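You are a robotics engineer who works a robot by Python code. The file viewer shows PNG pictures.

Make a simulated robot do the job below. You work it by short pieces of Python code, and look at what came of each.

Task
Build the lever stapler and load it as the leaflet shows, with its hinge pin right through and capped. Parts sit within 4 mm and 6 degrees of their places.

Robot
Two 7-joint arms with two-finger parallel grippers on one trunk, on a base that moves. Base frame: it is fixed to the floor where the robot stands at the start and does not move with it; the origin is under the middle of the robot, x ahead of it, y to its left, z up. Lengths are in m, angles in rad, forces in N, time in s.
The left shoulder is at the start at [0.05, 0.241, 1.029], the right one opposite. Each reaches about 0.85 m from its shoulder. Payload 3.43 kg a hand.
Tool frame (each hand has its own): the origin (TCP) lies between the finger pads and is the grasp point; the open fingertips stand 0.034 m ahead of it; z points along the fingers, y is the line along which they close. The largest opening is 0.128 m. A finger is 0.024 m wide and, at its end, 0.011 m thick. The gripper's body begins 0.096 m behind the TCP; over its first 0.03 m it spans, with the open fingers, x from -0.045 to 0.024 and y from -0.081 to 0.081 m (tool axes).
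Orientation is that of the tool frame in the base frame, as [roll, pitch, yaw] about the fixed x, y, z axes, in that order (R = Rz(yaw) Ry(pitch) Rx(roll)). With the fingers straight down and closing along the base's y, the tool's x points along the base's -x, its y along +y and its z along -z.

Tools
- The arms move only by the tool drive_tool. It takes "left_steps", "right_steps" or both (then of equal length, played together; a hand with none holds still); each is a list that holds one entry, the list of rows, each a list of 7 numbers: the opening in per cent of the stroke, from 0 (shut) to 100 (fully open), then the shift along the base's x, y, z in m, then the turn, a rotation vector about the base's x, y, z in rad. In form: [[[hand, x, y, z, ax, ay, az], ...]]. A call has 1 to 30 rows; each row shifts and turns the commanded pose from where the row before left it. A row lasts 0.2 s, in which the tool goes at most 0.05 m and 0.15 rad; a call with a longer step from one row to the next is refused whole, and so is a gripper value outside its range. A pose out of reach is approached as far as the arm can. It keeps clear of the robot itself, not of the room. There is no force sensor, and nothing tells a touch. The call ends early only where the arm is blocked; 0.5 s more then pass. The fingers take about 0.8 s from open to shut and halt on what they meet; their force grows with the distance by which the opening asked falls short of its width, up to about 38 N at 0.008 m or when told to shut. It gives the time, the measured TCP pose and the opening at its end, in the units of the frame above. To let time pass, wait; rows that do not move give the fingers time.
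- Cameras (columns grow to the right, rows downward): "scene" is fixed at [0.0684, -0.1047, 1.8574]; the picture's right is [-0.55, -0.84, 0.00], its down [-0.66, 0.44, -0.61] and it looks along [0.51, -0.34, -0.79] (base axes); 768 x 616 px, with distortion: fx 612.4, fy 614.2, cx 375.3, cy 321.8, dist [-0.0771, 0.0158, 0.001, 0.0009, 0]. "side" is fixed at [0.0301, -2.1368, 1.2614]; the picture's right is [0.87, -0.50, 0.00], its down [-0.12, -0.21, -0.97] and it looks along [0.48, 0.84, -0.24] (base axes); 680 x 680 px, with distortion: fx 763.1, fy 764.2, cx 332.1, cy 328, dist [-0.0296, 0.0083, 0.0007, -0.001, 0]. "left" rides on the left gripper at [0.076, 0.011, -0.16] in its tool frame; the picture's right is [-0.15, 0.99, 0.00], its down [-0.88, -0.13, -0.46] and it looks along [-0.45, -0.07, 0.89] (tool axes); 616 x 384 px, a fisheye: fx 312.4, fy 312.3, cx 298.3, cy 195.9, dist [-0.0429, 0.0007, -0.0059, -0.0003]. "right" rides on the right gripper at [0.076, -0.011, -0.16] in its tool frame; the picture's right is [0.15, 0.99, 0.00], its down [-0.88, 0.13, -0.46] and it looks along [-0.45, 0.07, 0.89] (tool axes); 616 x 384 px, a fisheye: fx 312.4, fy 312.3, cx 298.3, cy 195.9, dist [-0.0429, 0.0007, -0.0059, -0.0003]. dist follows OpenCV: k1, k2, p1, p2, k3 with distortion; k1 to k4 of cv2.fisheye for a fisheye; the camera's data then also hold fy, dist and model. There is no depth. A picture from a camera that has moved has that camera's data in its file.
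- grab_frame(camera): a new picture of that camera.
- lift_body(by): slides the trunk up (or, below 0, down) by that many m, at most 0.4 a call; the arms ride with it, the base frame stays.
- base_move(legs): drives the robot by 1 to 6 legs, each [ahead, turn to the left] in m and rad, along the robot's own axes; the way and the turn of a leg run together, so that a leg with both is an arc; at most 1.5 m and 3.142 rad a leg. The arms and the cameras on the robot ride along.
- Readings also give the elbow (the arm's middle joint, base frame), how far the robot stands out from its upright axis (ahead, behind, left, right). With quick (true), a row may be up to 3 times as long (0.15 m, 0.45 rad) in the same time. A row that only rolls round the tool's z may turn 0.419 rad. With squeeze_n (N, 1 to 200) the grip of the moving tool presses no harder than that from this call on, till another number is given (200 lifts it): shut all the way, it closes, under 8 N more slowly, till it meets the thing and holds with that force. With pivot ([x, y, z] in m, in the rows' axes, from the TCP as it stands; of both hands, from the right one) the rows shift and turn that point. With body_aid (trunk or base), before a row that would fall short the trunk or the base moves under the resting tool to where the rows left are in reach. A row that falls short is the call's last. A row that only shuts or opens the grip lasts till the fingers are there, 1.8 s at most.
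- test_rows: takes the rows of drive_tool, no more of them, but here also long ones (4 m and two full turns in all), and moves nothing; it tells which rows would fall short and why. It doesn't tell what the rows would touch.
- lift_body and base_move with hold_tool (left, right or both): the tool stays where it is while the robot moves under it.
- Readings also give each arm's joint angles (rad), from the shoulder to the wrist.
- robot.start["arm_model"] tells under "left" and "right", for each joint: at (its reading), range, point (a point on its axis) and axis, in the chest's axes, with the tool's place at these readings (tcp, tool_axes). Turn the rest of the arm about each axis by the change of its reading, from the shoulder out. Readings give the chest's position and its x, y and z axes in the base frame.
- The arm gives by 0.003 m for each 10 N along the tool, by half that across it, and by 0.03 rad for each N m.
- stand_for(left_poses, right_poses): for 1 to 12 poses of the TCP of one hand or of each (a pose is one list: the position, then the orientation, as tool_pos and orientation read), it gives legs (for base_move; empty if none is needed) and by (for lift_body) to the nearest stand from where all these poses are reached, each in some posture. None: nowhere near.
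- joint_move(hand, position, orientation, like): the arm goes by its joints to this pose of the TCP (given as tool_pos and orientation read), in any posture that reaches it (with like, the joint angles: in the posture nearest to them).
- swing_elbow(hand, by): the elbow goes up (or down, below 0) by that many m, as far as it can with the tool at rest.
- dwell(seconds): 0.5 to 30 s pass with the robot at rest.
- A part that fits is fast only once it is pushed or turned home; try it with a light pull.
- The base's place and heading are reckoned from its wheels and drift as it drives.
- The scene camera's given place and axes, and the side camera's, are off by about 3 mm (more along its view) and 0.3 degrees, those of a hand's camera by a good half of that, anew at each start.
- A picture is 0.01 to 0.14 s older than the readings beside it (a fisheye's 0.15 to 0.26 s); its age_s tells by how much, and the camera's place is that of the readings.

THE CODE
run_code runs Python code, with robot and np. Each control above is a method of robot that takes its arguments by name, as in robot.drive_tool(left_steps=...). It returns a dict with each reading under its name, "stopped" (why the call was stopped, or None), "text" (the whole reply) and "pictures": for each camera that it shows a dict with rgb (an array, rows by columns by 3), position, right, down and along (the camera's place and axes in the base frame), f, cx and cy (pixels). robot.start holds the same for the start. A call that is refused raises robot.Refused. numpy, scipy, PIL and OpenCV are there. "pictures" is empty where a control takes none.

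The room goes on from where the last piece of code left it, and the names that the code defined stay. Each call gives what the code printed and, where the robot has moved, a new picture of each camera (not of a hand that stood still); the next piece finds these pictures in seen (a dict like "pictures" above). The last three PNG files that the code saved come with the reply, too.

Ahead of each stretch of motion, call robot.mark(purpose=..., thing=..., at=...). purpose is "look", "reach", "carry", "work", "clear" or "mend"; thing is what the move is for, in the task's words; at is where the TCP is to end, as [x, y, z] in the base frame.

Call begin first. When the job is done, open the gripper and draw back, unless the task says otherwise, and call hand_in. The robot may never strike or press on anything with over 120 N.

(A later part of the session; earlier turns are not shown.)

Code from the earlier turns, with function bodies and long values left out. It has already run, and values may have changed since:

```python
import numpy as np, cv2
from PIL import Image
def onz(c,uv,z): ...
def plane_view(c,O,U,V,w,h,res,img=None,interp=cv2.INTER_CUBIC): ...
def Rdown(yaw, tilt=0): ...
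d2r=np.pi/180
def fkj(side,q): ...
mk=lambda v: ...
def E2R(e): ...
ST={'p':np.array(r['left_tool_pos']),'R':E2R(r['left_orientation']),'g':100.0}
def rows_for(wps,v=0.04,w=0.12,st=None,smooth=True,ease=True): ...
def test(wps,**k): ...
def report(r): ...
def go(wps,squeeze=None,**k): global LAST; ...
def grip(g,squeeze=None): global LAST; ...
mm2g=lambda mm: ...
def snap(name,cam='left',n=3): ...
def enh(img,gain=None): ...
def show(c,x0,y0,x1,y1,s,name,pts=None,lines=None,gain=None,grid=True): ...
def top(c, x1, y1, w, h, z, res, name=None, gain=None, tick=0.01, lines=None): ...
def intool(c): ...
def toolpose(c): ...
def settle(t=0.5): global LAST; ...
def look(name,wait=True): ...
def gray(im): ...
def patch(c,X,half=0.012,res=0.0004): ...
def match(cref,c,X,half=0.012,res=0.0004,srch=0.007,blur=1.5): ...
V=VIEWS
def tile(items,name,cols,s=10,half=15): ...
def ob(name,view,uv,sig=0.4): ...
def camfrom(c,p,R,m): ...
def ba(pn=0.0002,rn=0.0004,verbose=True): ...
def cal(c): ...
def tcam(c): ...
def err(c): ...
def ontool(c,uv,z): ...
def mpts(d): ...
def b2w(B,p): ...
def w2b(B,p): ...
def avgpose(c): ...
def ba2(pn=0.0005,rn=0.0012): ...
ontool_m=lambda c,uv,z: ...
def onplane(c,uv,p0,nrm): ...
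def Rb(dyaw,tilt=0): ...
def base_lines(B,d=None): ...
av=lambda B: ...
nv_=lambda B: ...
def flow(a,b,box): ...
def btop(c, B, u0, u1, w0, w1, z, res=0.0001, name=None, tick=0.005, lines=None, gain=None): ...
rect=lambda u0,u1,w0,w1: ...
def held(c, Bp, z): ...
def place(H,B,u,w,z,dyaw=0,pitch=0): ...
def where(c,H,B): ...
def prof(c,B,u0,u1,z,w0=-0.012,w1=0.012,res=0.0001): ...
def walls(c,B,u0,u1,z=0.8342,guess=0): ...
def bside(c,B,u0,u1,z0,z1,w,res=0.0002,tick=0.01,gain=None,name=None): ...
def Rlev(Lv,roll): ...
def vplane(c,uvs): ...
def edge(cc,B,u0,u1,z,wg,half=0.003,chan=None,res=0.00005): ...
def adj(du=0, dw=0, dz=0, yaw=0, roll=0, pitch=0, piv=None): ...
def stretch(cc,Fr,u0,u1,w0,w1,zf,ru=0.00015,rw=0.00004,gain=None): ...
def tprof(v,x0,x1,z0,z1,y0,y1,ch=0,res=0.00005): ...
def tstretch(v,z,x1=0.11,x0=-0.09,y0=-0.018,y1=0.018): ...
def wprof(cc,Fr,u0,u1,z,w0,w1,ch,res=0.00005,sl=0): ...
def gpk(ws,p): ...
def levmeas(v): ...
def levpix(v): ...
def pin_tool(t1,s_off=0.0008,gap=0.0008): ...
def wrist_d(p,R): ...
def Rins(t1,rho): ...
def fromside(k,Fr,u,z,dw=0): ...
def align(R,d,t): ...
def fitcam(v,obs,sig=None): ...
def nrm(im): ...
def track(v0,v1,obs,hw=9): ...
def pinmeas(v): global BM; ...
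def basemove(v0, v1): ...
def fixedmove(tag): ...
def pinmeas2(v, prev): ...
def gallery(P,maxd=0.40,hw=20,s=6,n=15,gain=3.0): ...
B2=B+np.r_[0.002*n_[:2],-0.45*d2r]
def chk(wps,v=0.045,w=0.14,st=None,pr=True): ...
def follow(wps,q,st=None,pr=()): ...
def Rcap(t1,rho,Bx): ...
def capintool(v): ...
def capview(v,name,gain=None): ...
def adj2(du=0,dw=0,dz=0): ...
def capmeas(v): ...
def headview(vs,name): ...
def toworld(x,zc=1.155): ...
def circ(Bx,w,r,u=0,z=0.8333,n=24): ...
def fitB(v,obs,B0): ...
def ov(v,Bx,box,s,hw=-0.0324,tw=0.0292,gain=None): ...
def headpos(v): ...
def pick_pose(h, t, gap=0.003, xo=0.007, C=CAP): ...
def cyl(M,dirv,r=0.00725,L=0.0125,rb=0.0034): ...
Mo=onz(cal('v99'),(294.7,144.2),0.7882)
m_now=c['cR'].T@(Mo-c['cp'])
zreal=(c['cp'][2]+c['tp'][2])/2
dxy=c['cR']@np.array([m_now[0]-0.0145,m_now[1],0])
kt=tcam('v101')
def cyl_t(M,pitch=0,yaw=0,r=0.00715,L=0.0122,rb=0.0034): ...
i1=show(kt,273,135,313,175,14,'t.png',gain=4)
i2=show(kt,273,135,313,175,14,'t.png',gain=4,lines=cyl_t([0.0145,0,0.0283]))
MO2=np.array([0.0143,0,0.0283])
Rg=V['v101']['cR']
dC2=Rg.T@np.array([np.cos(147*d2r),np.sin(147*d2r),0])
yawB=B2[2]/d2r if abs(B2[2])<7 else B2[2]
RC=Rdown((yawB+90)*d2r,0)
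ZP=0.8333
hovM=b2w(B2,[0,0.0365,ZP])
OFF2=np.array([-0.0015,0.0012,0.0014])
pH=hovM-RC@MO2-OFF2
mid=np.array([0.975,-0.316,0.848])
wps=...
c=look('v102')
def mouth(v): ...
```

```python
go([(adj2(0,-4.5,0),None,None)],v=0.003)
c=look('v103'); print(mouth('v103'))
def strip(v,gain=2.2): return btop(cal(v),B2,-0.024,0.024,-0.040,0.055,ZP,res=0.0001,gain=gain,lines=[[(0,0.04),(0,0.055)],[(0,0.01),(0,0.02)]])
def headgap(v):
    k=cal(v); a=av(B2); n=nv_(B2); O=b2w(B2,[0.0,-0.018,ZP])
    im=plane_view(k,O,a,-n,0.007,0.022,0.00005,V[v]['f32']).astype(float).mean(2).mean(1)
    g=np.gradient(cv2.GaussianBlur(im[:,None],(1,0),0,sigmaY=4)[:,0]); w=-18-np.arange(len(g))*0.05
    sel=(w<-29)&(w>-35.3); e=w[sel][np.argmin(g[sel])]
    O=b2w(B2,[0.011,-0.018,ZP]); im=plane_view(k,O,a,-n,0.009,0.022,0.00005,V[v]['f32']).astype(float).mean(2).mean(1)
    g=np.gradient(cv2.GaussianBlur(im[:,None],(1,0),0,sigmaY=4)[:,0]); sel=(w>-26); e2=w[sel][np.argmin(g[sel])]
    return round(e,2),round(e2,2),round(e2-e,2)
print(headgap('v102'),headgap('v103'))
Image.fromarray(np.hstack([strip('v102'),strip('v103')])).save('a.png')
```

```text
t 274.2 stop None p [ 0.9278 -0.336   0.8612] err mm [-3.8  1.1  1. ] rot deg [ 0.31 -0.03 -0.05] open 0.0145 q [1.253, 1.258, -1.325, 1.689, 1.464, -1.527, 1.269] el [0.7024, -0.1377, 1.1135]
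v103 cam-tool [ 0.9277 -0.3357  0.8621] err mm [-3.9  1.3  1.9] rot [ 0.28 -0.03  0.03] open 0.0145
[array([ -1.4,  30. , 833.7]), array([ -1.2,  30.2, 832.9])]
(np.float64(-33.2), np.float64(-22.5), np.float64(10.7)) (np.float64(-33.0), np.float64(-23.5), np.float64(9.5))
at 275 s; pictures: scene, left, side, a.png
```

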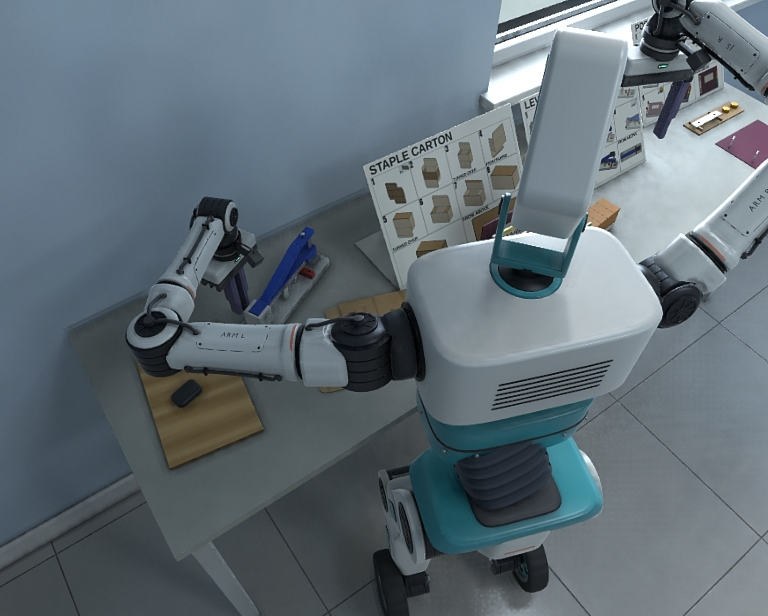

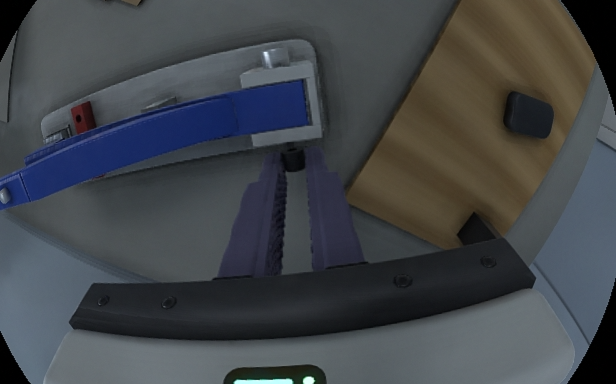

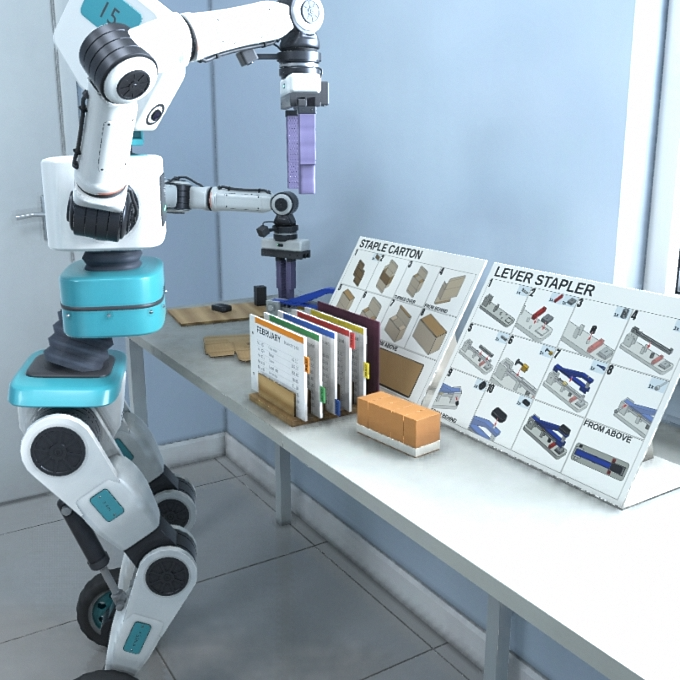

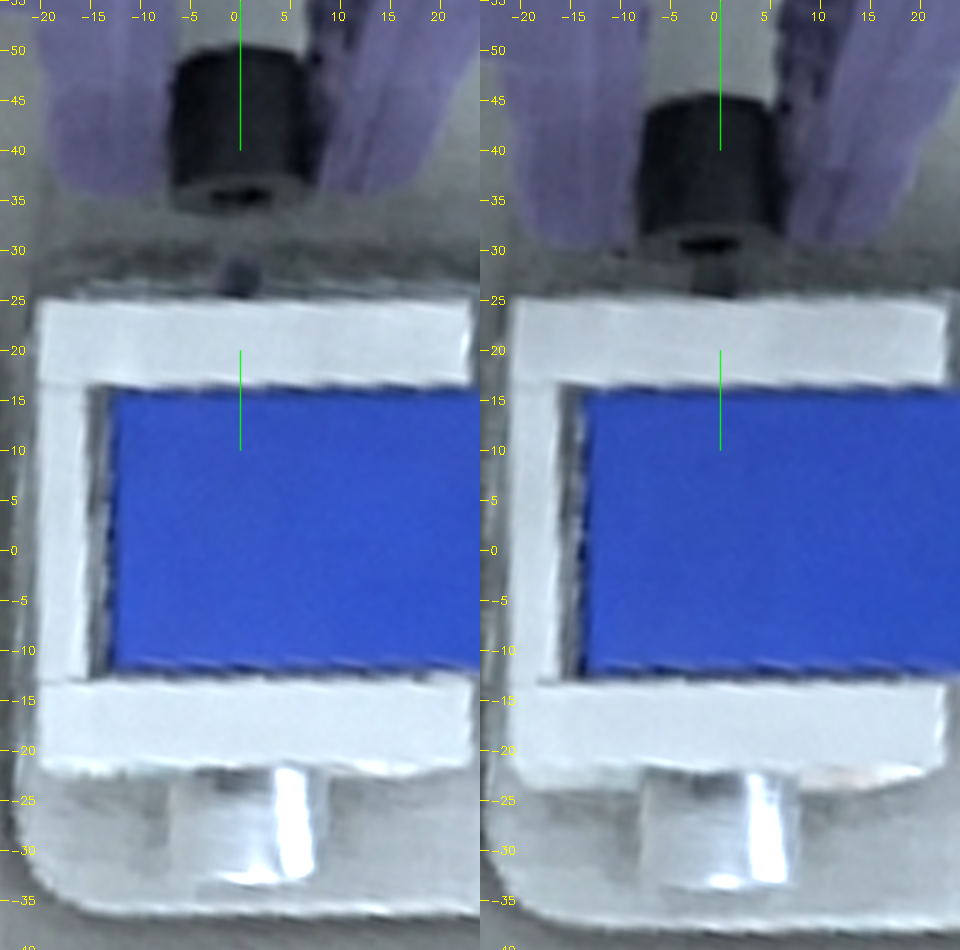

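```python
def edge_w(v,u0,u1,w0,w1,z,sign,ch=None):
    k=cal(v); O=b2w(B2,[u0,w1,z]); im=plane_view(k,O,av(B2),-nv_(B2),u1-u0,w1-w0,0.00005,V[v]['f32']).astype(float)
    pr=(im.mean(2) if ch is None else im[...,ch]).mean(1); g=sign*np.gradient(cv2.GaussianBlur(pr[:,None],(1,0),0,sigmaY=6)[:,0])
    i=np.argmax(g); lo,hi=max(0,i-14),i+15; gg=np.clip(g[lo:hi]-0.3*g[i],0,None)
    return (w1-((np.arange(len(g))[lo:hi]*gg).sum()/gg.sum())*0.00005)*1000
def headgap(v):
    e=edge_w(v,-0.002,0.005,-0.0362,-0.030,0.8405,-1); b=edge_w(v,-0.008,0.016,-0.018,-0.010,0.849,+1,ch=0); f=edge_w(v,-0.008,0.016,0.009,0.017,0.849,-1,ch=0)
    return dict(head=round(e,2),lever=round((b+f)/2,2),rel=round(e-(b+f)/2,2),width=round(f-b,2))
go([(adj2(0.9,0,0),None,None)],v=0.002)
c=look('v104'); print(mouth('v104'))
for v in ('v102','v103','v104'): print(v,headgap(v))
def zoom(v,gain=5): return btop(cal(v),B2,-0.012,0.012,0.016,0.05,ZP,res=0.00005,gain=gain,tick=0.002)
Image.fromarray(np.hstack([zoom('v103'),zoom('v104')])).save('a.png')
```

```text
t 275.1 stop None p [ 0.9293 -0.3364  0.86  ] err mm [-2.7  1.5 -0.2] rot deg [ 0.26  0.07 -0.05] open 0.0145 q [1.253, 1.253, -1.325, 1.684, 1.464, -1.529, 1.267] el [0.702, -0.1402, 1.1104]
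v104 cam-tool [ 0.9291 -0.3368  0.8625] err mm [-2.9  1.1  2.3] rot [ 0.34 -0.03  0.09] open 0.0145
[array([  0.3,  30.8, 834.1]), array([  0. ,  31.2, 831.8])]
v102 {'head': np.float64(-32.95), 'lever': np.float64(-0.58), 'rel': np.float64(-32.37), 'width': np.float64(26.92)}
v103 {'head': np.float64(-33.47), 'lever': np.float64(-1.12), 'rel': np.float64(-32.35), 'width': np.float64(27.13)}
v104 {'head': np.float64(-33.23), 'lever': np.float64(-0.75), 'rel': np.float64(-32.49), 'width': np.float64(27.22)}
at 276 s; pictures: scene, side, a.png
```

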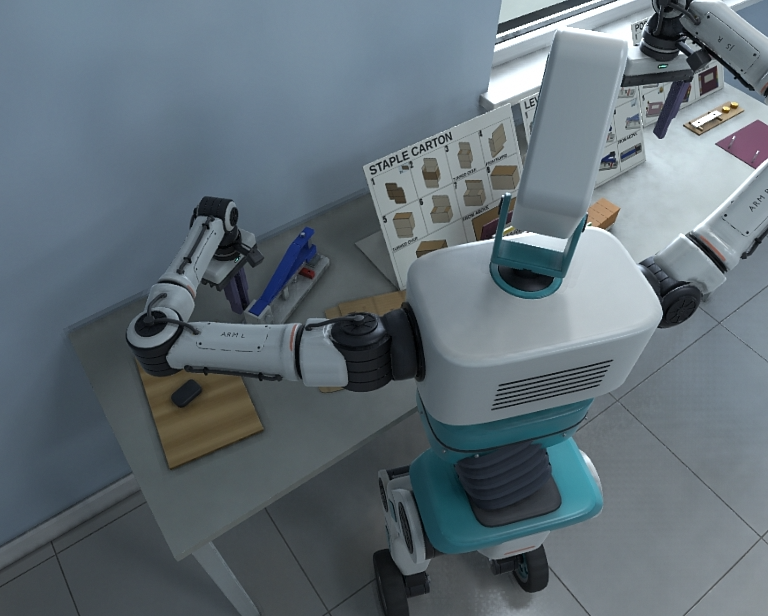

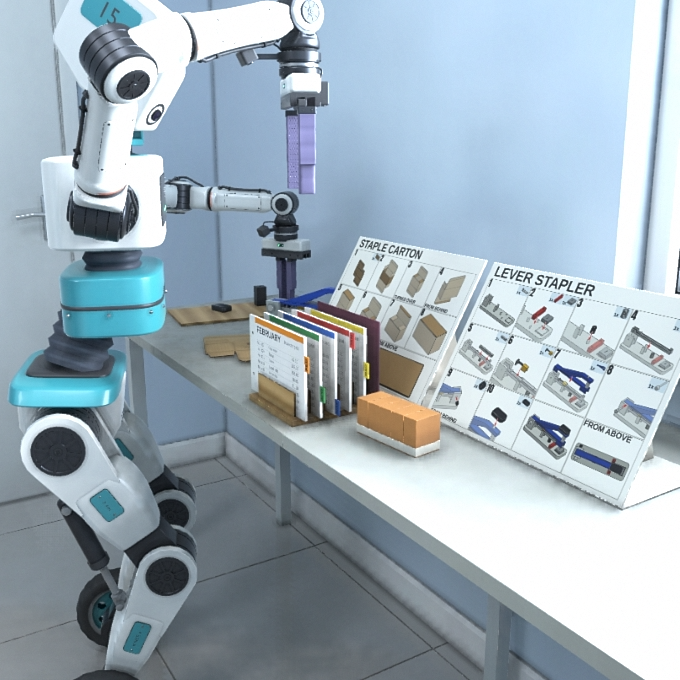

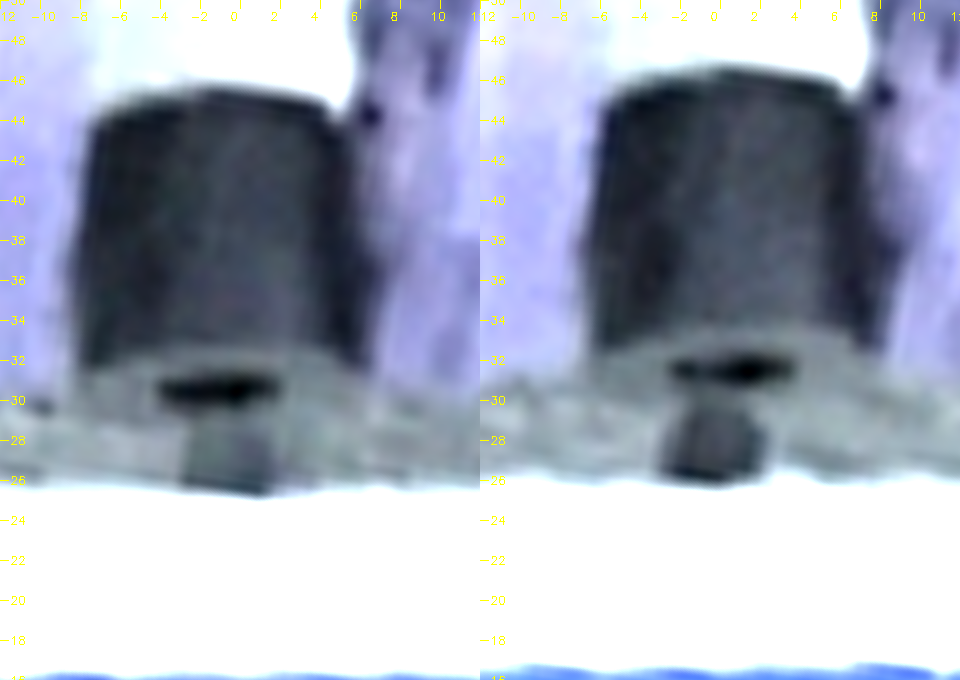

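```python
robot.mark(purpose='work', thing='cap', at=[float(x) for x in b2w(B2,[0,0.0225,ZP])-RC@MO2])
go([(adj2(-0.1,-1.2,0),None,None),(adj2(-0.1,-2.5,0),None,None)],v=0.001,smooth=False)
c=look('v105'); print(mouth('v105'))
for v in ('v103','v104','v105'): print(v,headgap(v))
Image.fromarray(np.hstack([zoom('v104'),zoom('v105')])).save('a.png')
Image.fromarray(np.hstack([strip('v104'),strip('v105')])).save('b.png')
```

```text
t 276.7 stop None p [ 0.9271 -0.3375  0.8608] err mm [-2.7  1.4  0.6] rot deg [ 0.31 -0.03 -0.05] open 0.0145 q [1.253, 1.255, -1.325, 1.695, 1.463, -1.529, 1.276] el [0.7023, -0.1406, 1.1106]
v105 cam-tool [ 0.9283 -0.3372  0.8621] err mm [-1.5  1.7  1.9] rot [0.36 0.03 0.04] open 0.0145
[array([  0.2,  29.8, 833.8]), array([ -0.2,  28.6, 832.5])]
v103 {'head': np.float64(-33.47), 'lever': np.float64(-1.12), 'rel': np.float64(-32.35), 'width': np.float64(27.13)}
v104 {'head': np.float64(-33.23), 'lever': np.float64(-0.75), 'rel': np.float64(-32.49), 'width': np.float64(27.22)}
v105 {'head': np.float64(-32.91), 'lever': np.float64(0.64), 'rel': np.float64(-33.54), 'width': np.float64(27.21)}
at 277 s; pictures: scene, side, a.png, b.png
```

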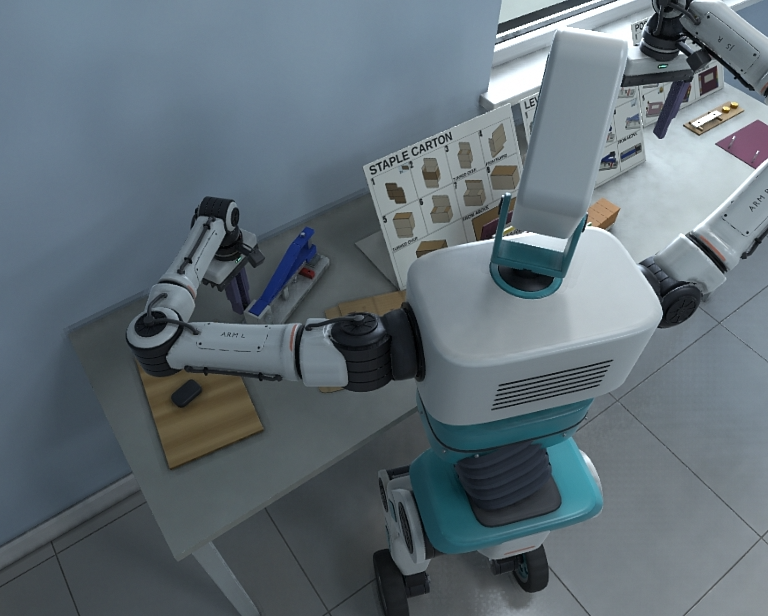

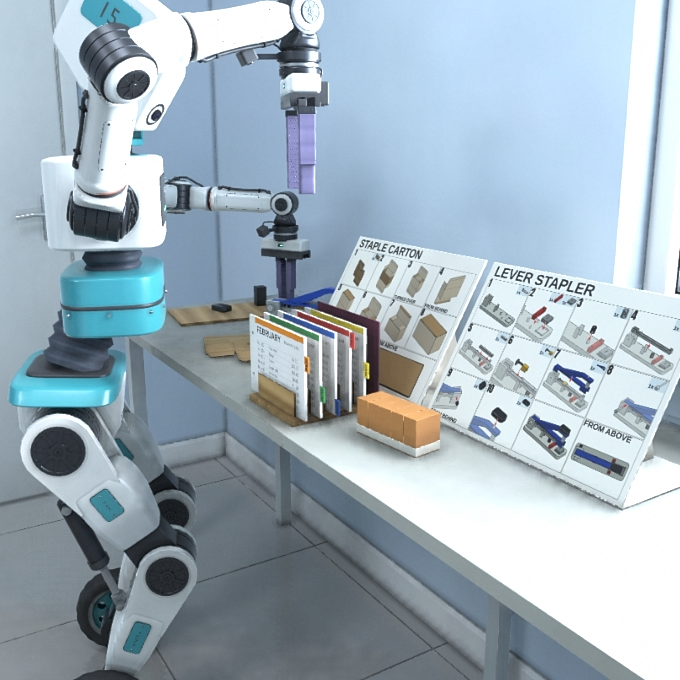

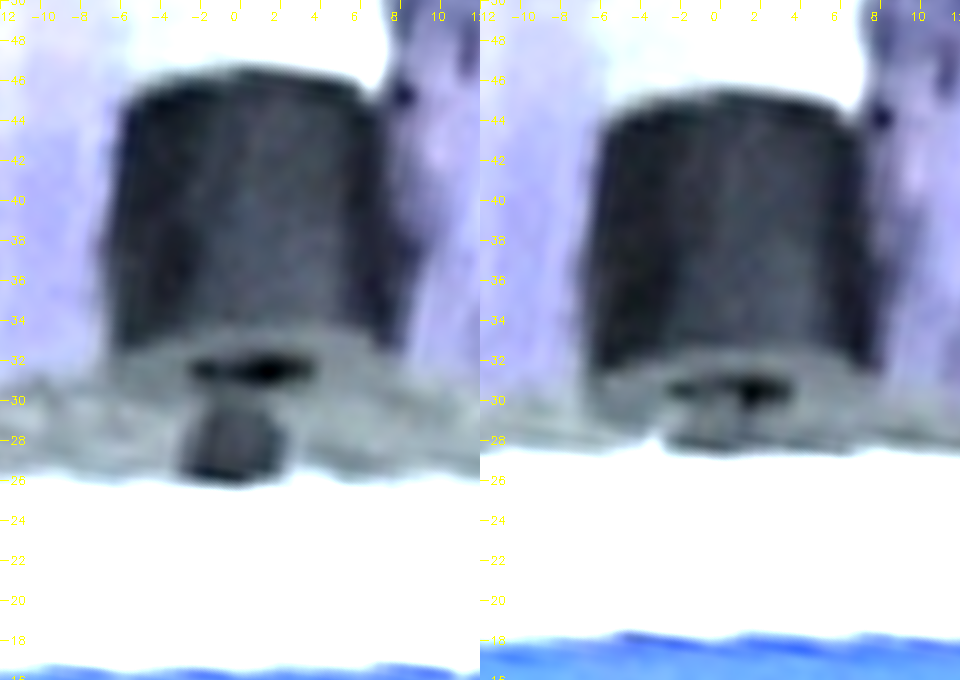

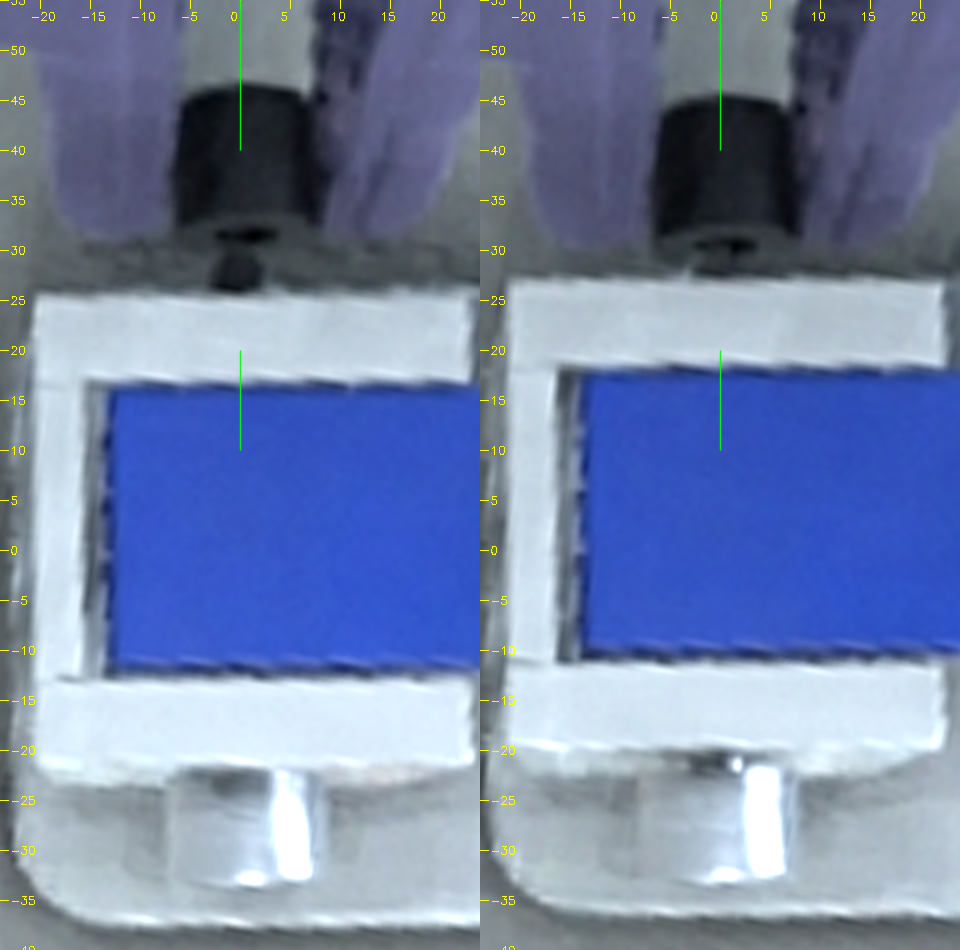

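```python
def edge_u(v,u0,u1,w0,w1,z,sign,ch=None):
    k=cal(v); O=b2w(B2,[u0,w1,z]); im=plane_view(k,O,av(B2),-nv_(B2),u1-u0,w1-w0,0.00005,V[v]['f32']).astype(float)
    pr=(im.mean(2) if ch is None else im[...,ch]).mean(0); g=sign*np.gradient(cv2.GaussianBlur(pr[:,None],(1,0),0,sigmaY=6)[:,0])
    i=np.argmax(g); lo,hi=max(0,i-14),i+15; gg=np.clip(g[lo:hi]-0.3*g[i],0,None)
    return (u0+((np.arange(len(g))[lo:hi]*gg).sum()/gg.sum())*0.00005)*1000
def rel(v,pr=True):
    h=headgap(v); w0=h['lever']*1e-3
    r_=edge_u(v,-0.0235,-0.017,w0+0.0155,w0+0.020,0.849,+1,ch=0); f_=edge_u(v,0.016,0.0235,w0+0.0155,w0+0.020,0.849,-1,ch=0)
    c=V[v]; m=w2b(B2,c['cp']+c['cR']@MO2)*1000; m2=w2b(B2,c['tp']+c['tR']@MO2)*1000
    out=dict(rear=r_,front=f_,len=f_-r_,cen=(r_+f_)/2,bore_u=m[0]+0.3-(r_+f_)/2,mouth_w=m[1]+0.3-h['lever'],head=h['rel'],z1=m[2],z2=m2[2])
    if pr: print(v,{k:round(float(x),2) for k,x in out.items()})
    return out
for v in ('v102','v103','v104','v105'): rel(v)
# the pin's end on the far cheek's face, from the earlier side views
ims=[]
for v in ['v93','v94','v99','v100']:
    k=cal(v); O=b2w(B2,[-0.026,0.0217,0.853])
    im=enh(plane_view(k,O,av(B2),np.array([0,0,-1.]),0.052,0.05,0.0001,V[v]['f32']),2.6).copy()
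    for u in range(-25,26,5):
        x=int((u+26)*10); cv2.line(im,(x,0),(x,8),(255,255,0),1); cv2.putText(im,str(u),(x-8,20),0,0.38,(255,255,0),1)
    for z in range(805,853,5):
        y=int((853-z)*10); cv2.line(im,(0,y),(8,y),(255,255,0),1); cv2.putText(im,str(z),(10,y+4),0,0.38,(255,255,0),1)
    ims.append(im)
Image.fromarray(np.vstack([np.hstack(ims[:2]),np.hstack(ims[2:])])).save('a.png')
Image.fromarray(np.hstack([zoom('v102'),btop(cal('v92'),B2,-0.012,0.012,0.016,0.05,ZP,res=0.00005,gain=3,tick=0.002)])).save('b.png')
```

```text
v102 {'rear': -19.5, 'front': 20.09, 'len': 39.59, 'cen': 0.3, 'bore_u': -0.09, 'mouth_w': 36.19, 'head': -32.37, 'z1': 832.52, 'z2': 833.96}
v103 {'rear': -20.25, 'front': 19.61, 'len': 39.86, 'cen': -0.32, 'bore_u': -0.74, 'mouth_w': 31.39, 'head': -32.35, 'z1': 833.73, 'z2': 832.86}
v104 {'rear': -19.92, 'front': 20.15, 'len': 40.07, 'cen': 0.11, 'bore_u': 0.45, 'mouth_w': 31.85, 'head': -32.49, 'z1': 834.15, 'z2': 831.76}
v105 {'rear': -20.48, 'front': 19.5, 'len': 39.98, 'cen': -0.49, 'bore_u': 0.98, 'mouth_w': 29.48, 'head': -33.54, 'z1': 833.79, 'z2': 832.46}
at 277 s; pictures: a.png, b.png
```

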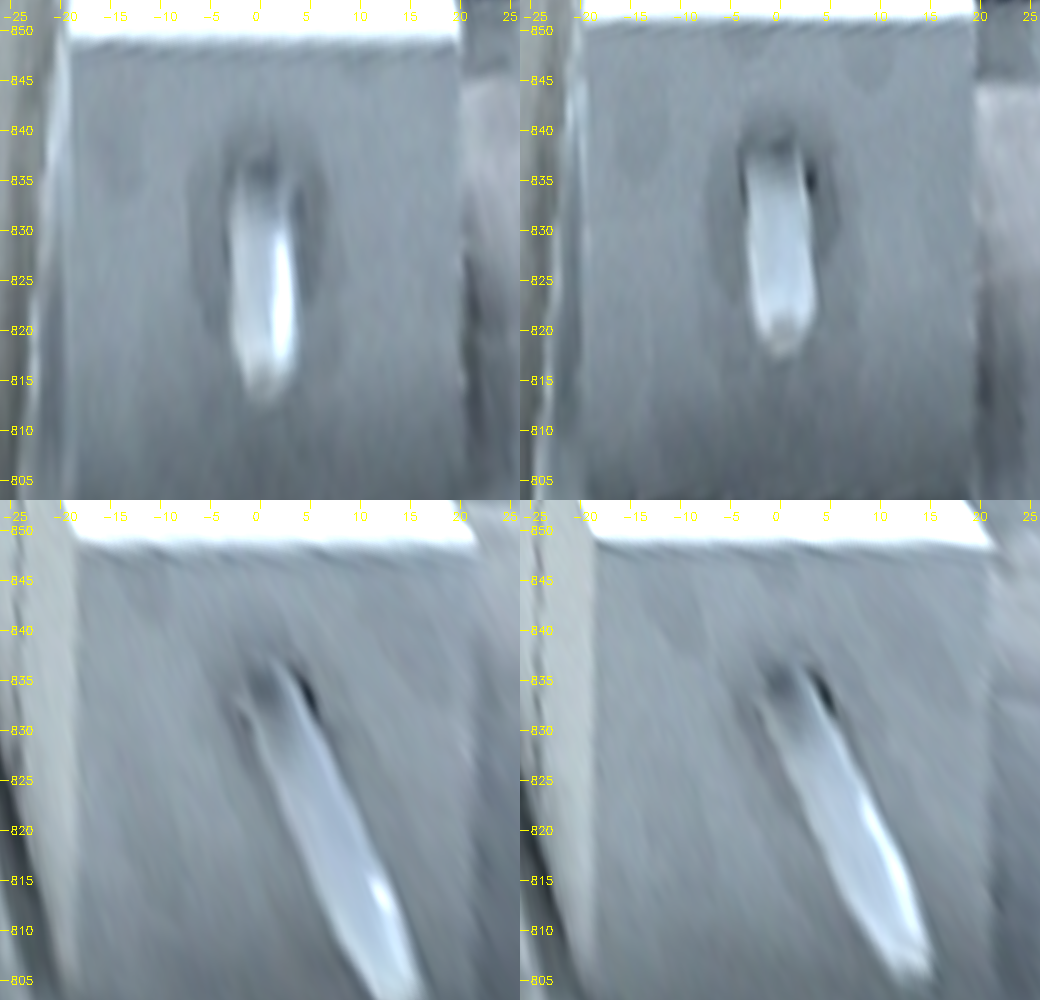

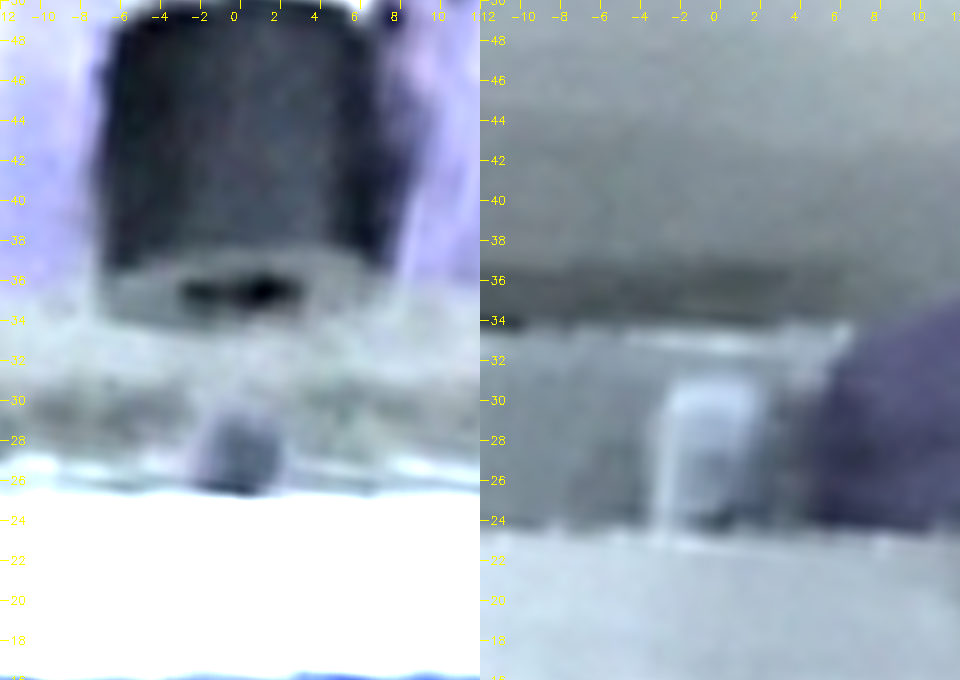

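```python
robot.mark(purpose='mend', thing='cap', at=[float(x) for x in adj2(-0.9,0.3,0.2)])
go([(adj2(-0.9,0.3,0.2),None,None)],v=0.002)
c=look('v106'); rel('v105'); rel('v106')
Image.fromarray(np.hstack([zoom('v105'),zoom('v106')])).save('a.png')
```

```text
t 277.7 stop None p [ 0.929  -0.3366  0.8625] err mm [-0.6  1.4  2.1] rot deg [ 0.31 -0.03 -0.05] open 0.0145 q [1.253, 1.257, -1.323, 1.691, 1.464, -1.531, 1.272] el [0.7023, -0.1406, 1.1106]
v106 cam-tool [ 0.9276 -0.3376  0.8625] err mm [-2.   0.4  2.1] rot [ 0.25 -0.06  0.13] open 0.0145
v105 {'rear': -20.48, 'front': 19.5, 'len': 39.98, 'cen': -0.49, 'bore_u': 0.98, 'mouth_w': 29.48, 'head': -33.54, 'z1': 833.79, 'z2': 832.46}
v106 {'rear': -19.77, 'front': 20.12, 'len': 39.89, 'cen': 0.18, 'bore_u': 0.44, 'mouth_w': 30.57, 'head': -33.56, 'z1': 834.15, 'z2': 834.16}
at 278 s; pictures: scene, side, a.png
```

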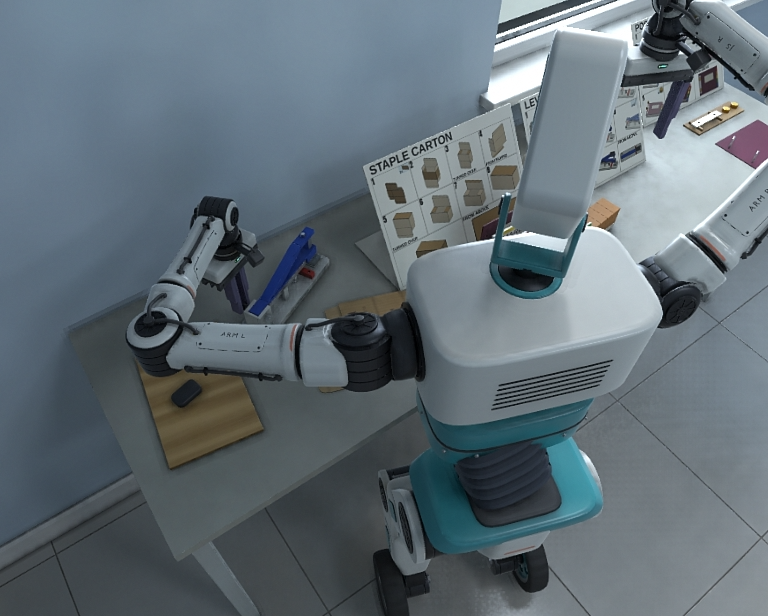

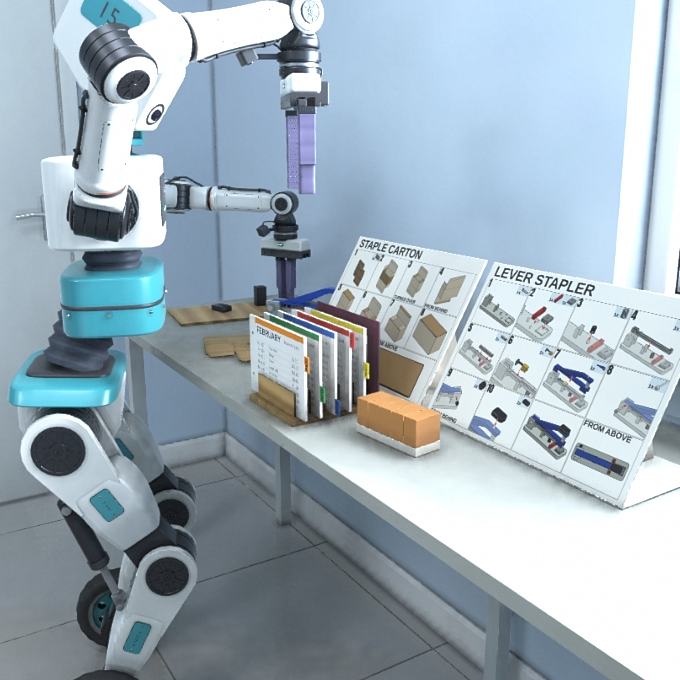

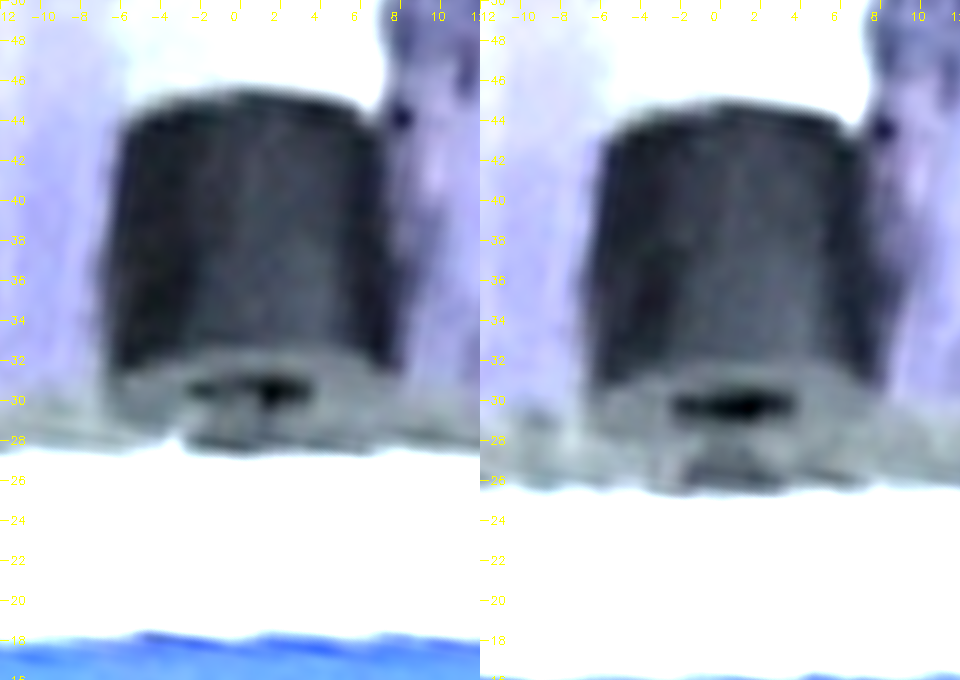

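```python
go([(adj2(-0.5,-0.5,-0.15),None,None)],v=0.002)
c=look('v107'); rel('v106'); rel('v107')
Image.fromarray(np.hstack([zoom('v106'),zoom('v107')])).save('a.png')
```

```text
t 278.6 stop None p [ 0.9265 -0.3377  0.8605] err mm [-2.4  0.1  0.2] rot deg [ 0.31 -0.03 -0.05] open 0.0145 q [1.251, 1.258, -1.323, 1.695, 1.464, -1.529, 1.272] el [0.7039, -0.1394, 1.1143]
v107 cam-tool [ 0.9264 -0.3361  0.8619] err mm [-2.5  1.7  1.6] rot [ 0.32 -0.03  0.14] open 0.0145
v106 {'rear': -19.77, 'front': 20.12, 'len': 39.89, 'cen': 0.18, 'bore_u': 0.44, 'mouth_w': 30.57, 'head': -33.56, 'z1': 834.15, 'z2': 834.16}
v107 {'rear': -20.83, 'front': 19.2, 'len': 40.03, 'cen': -0.82, 'bore_u': -0.49, 'mouth_w': 29.97, 'head': -33.42, 'z1': 833.54, 'z2': 832.16}
at 279 s; pictures: scene, side, a.png
```

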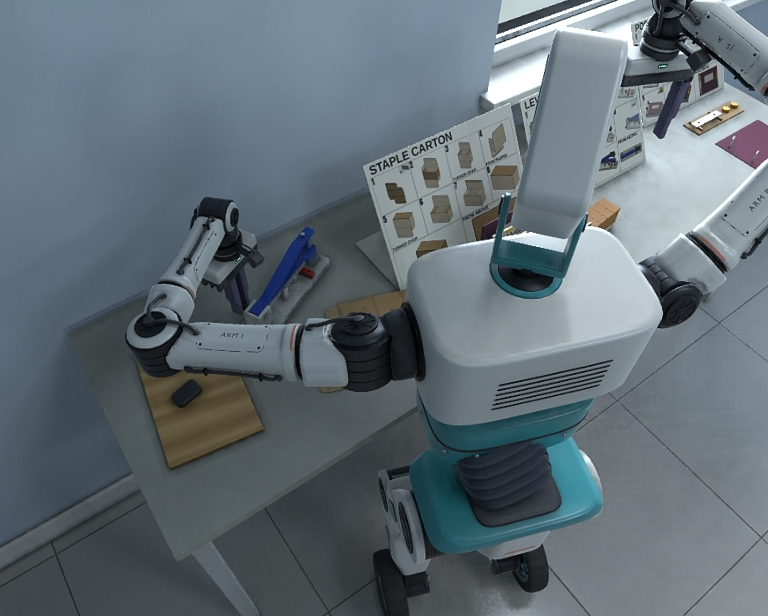

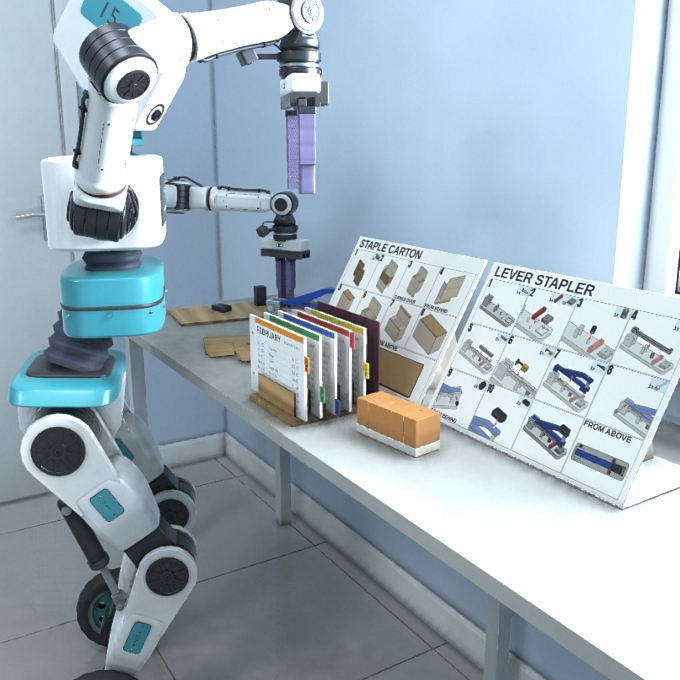

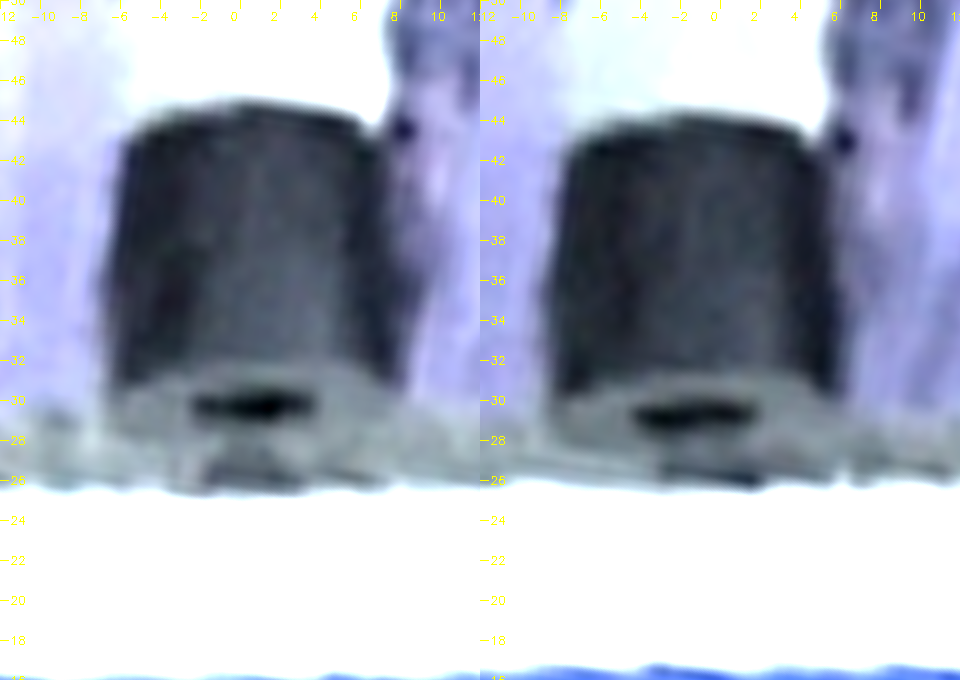

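```python
robot.mark(purpose='work', thing='cap', at=[float(x) for x in b2w(B2,[0,0.0225,ZP])-RC@MO2])
go([(adj2(0.0,-1.7,0.3),None,None)],v=0.0012)
c=look('v108'); rel('v107'); rel('v108')
Image.fromarray(np.hstack([zoom('v107'),zoom('v108')])).save('a.png')
```

```text
t 279.7 stop None p [ 0.9252 -0.3369  0.861 ] err mm [-2.2  1.7  0.4] rot deg [ 0.31 -0.03 -0.05] open 0.0145 q [1.25, 1.262, -1.323, 1.703, 1.463, -1.527, 1.278] el [0.7039, -0.1394, 1.1143]
v108 cam-tool [ 0.9269 -0.3366  0.8621] err mm [-0.6  2.   1.5] rot [ 0.34 -0.03  0.24] open 0.0145
v107 {'rear': -20.83, 'front': 19.2, 'len': 40.03, 'cen': -0.82, 'bore_u': -0.49, 'mouth_w': 29.97, 'head': -33.42, 'z1': 833.54, 'z2': 832.16}
v108 {'rear': -19.95, 'front': 20.19, 'len': 40.15, 'cen': 0.12, 'bore_u': -0.76, 'mouth_w': 28.18, 'head': -34.74, 'z1': 833.75, 'z2': 832.66}
at 280 s; pictures: scene, side, a.png
```

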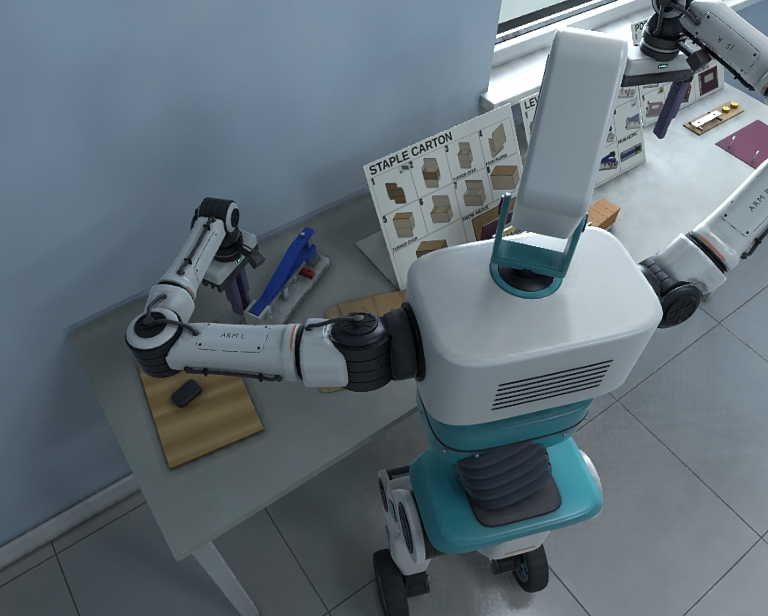

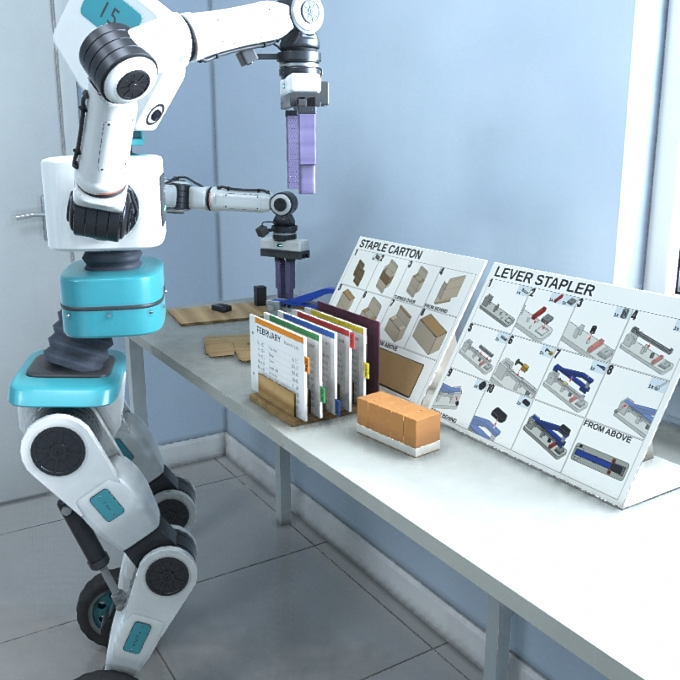

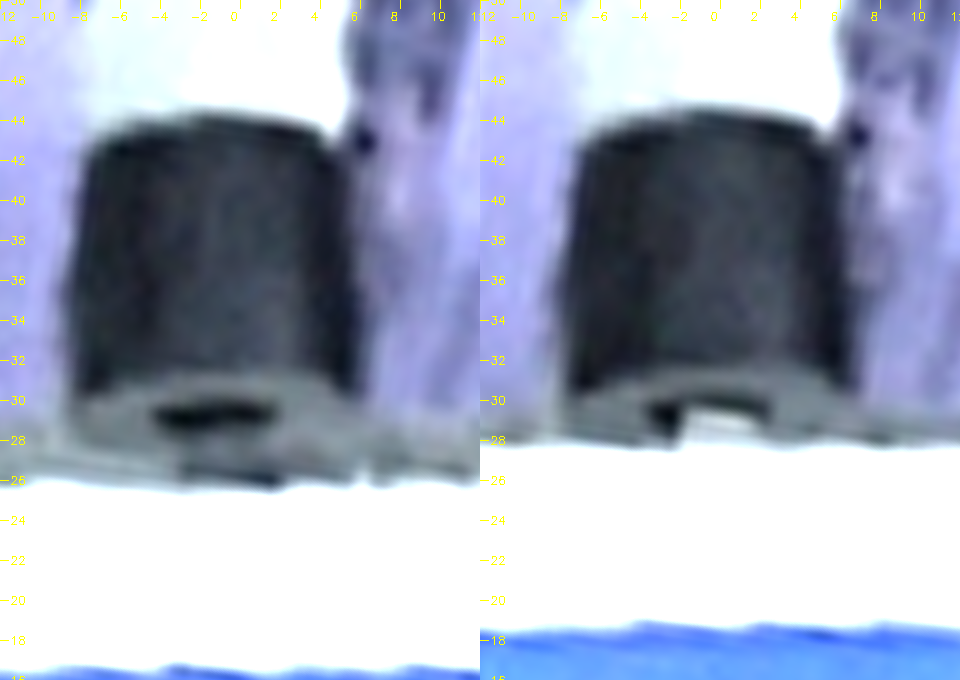

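```python
c8=snap('v108b',n=12)
c8['cp'],c8['cR']=toolpose(c8)
ims=[]
for v in ('v104','v105','v107','v108b'):
    im=V[v]['f32'][138:158,280:304]
    im=np.clip((im-10)*3.6,0,255).astype(np.uint8)
    ims.append(cv2.resize(im,None,fx=22,fy=22,interpolation=cv2.INTER_NEAREST))
Image.fromarray(np.vstack([np.hstack(ims[:2]),np.hstack(ims[2:])])).save('a.png')
np.set_printoptions(linewidth=200)
for v in ('v102','v107','v108b'):
    print(v); print(np.arange(284,300)); 
    for r_ in range(139,155): print(r_,np.round(V[v]['f32'][r_,284:300].mean(1)).astype(int))
```

```text
v102
[284 285 286 287 288 289 290 291 292 293 294 295 296 297 298 299]
139 [34 34 34 31 29 29 27 27 33 38 34 31 28 28 27 26]
140 [33 34 35 34 33 35 33 34 37 39 36 31 29 28 28 29]
141 [32 33 33 34 36 38 38 39 39 40 40 35 32 33 34 36]
142 [28 30 34 36 36 36 37 40 41 40 39 37 36 40 42 42]
143 [33 34 36 39 41 40 40 41 40 40 40 39 41 41 43 44]
144 [38 38 40 41 42 42 43 42 42 40 41 41 41 42 44 45]
145 [40 40 40 39 41 42 44 41 42 39 38 38 38 39 40 42]
146 [37 37 39 39 40 40 38 36 34 32 28 28 28 28 28 28]
147 [39 37 35 34 34 34 33 27 26 24 20 20 23 26 26 27]
148 [39 36 33 27 26 24 20 15 17 17 14 14 17 24 26 28]
149 [31 32 31 22 16 11  4  6  9 11  9  8 13 24 28 29]
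150 [31 30 28 17 10  4  2  9 14 18 20 22 25 28 27 24]
151 [30 31 28 24 20 19 16 20 22 24 24 23 24 21 19 17]
152 [29 29 29 28 28 28 25 24 25 24 22 20 18 16 13 10]
153 [25 26 28 26 25 23 21 19 17 17 15 15 14 14 11 10]
154 [13 16 19 21 20 18 17 17 16 16 16 16 16 13 11 10]
v107
[284 285 286 287 288 289 290 291 292 293 294 295 296 297 298 299]
139 [88 88 87 87 86 86 85 85 85 84 85 85 85 85 86 85]
140 [85 86 85 85 84 83 82 84 84 83 83 83 83 85 84 85]
141 [86 85 84 85 84 83 83 82 84 84 84 83 84 83 83 81]
142 [86 86 85 86 86 84 83 85 86 86 86 84 83 81 76 71]
143 [88 86 85 83 78 74 69 64 61 56 55 54 53 51 47 45]
144 [75 69 59 57 53 48 44 41 37 32 34 36 36 35 34 34]
145 [52 36 18 16 17 18 20 20 19 18 26 31 33 34 33 35]
146 [26 23 18 16 18 20 22 21 21 21 26 28 28 27 27 26]
147 [23 23 23 22 22 21 23 24 21 19 20 22 24 25 25 25]
148 [26 26 28 26 22 19 19 18 15 11 10 12 18 24 24 25]
149 [29 29 28 22 16 13 11  8  4  3  2  6 12 23 25 27]
150 [30 28 25 14  7  4  5  7  9 12 17 20 24 26 27 23]
151 [28 27 26 19 18 17 18 18 20 22 23 23 22 20 18 16]
152 [26 26 26 26 27 27 26 25 24 23 20 20 16 14 11 10]
153 [24 24 24 24 24 23 20 17 16 13 13 12 12 11 10 10]
154 [13 16 18 20 18 16 17 14 14 15 14 13 12 10  9  9]
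v108b
[284 285 286 287 288 289 290 291 292 293 294 295 296 297 298 299]
139 [91 91 90 88 89 89 89 90 90 90 89 89 88 88 88 89]
140 [90 90 89 88 88 89 89 89 89 89 89 88 88 88 89 89]
141 [90 89 89 89 88 88 88 88 88 88 88 87 87 88 88 88]
142 [89 89 88 87 87 88 87 87 88 88 87 87 87 88 87 87]
143 [88 87 87 86 85 85 84 84 86 86 85 85 85 86 86 86]
144 [88 88 86 85 85 84 84 84 85 86 85 85 85 86 85 84]
145 [90 89 87 85 85 84 84 83 83 83 81 81 80 78 76 73]
146 [92 91 89 87 84 81 76 72 68 61 48 46 42 33 32 31]
147 [65 60 59 61 60 57 55 53 51 45 23 23 26 25 24 25]
148 [39 36 36 38 41 43 43 43 42 35 10 10 17 25 25 25]
149 [26 28 27 25 36 43 43 42 38 28  8  5 12 23 25 25]
150 [28 28 26 15 12 13 13 14 16 17 16 20 24 26 26 22]
151 [28 28 26 20 18 17 18 19 20 21 22 23 21 19 17 14]
152 [26 27 27 26 26 26 25 25 24 23 21 18 15 11  9  8]
153 [23 24 24 24 23 22 19 17 14 12 12 11 10  8  7  6]
154 [13 16 18 19 19 16 13 14 14 13 13 12 11  9  7  7]
at 280 s; pictures: a.png
```

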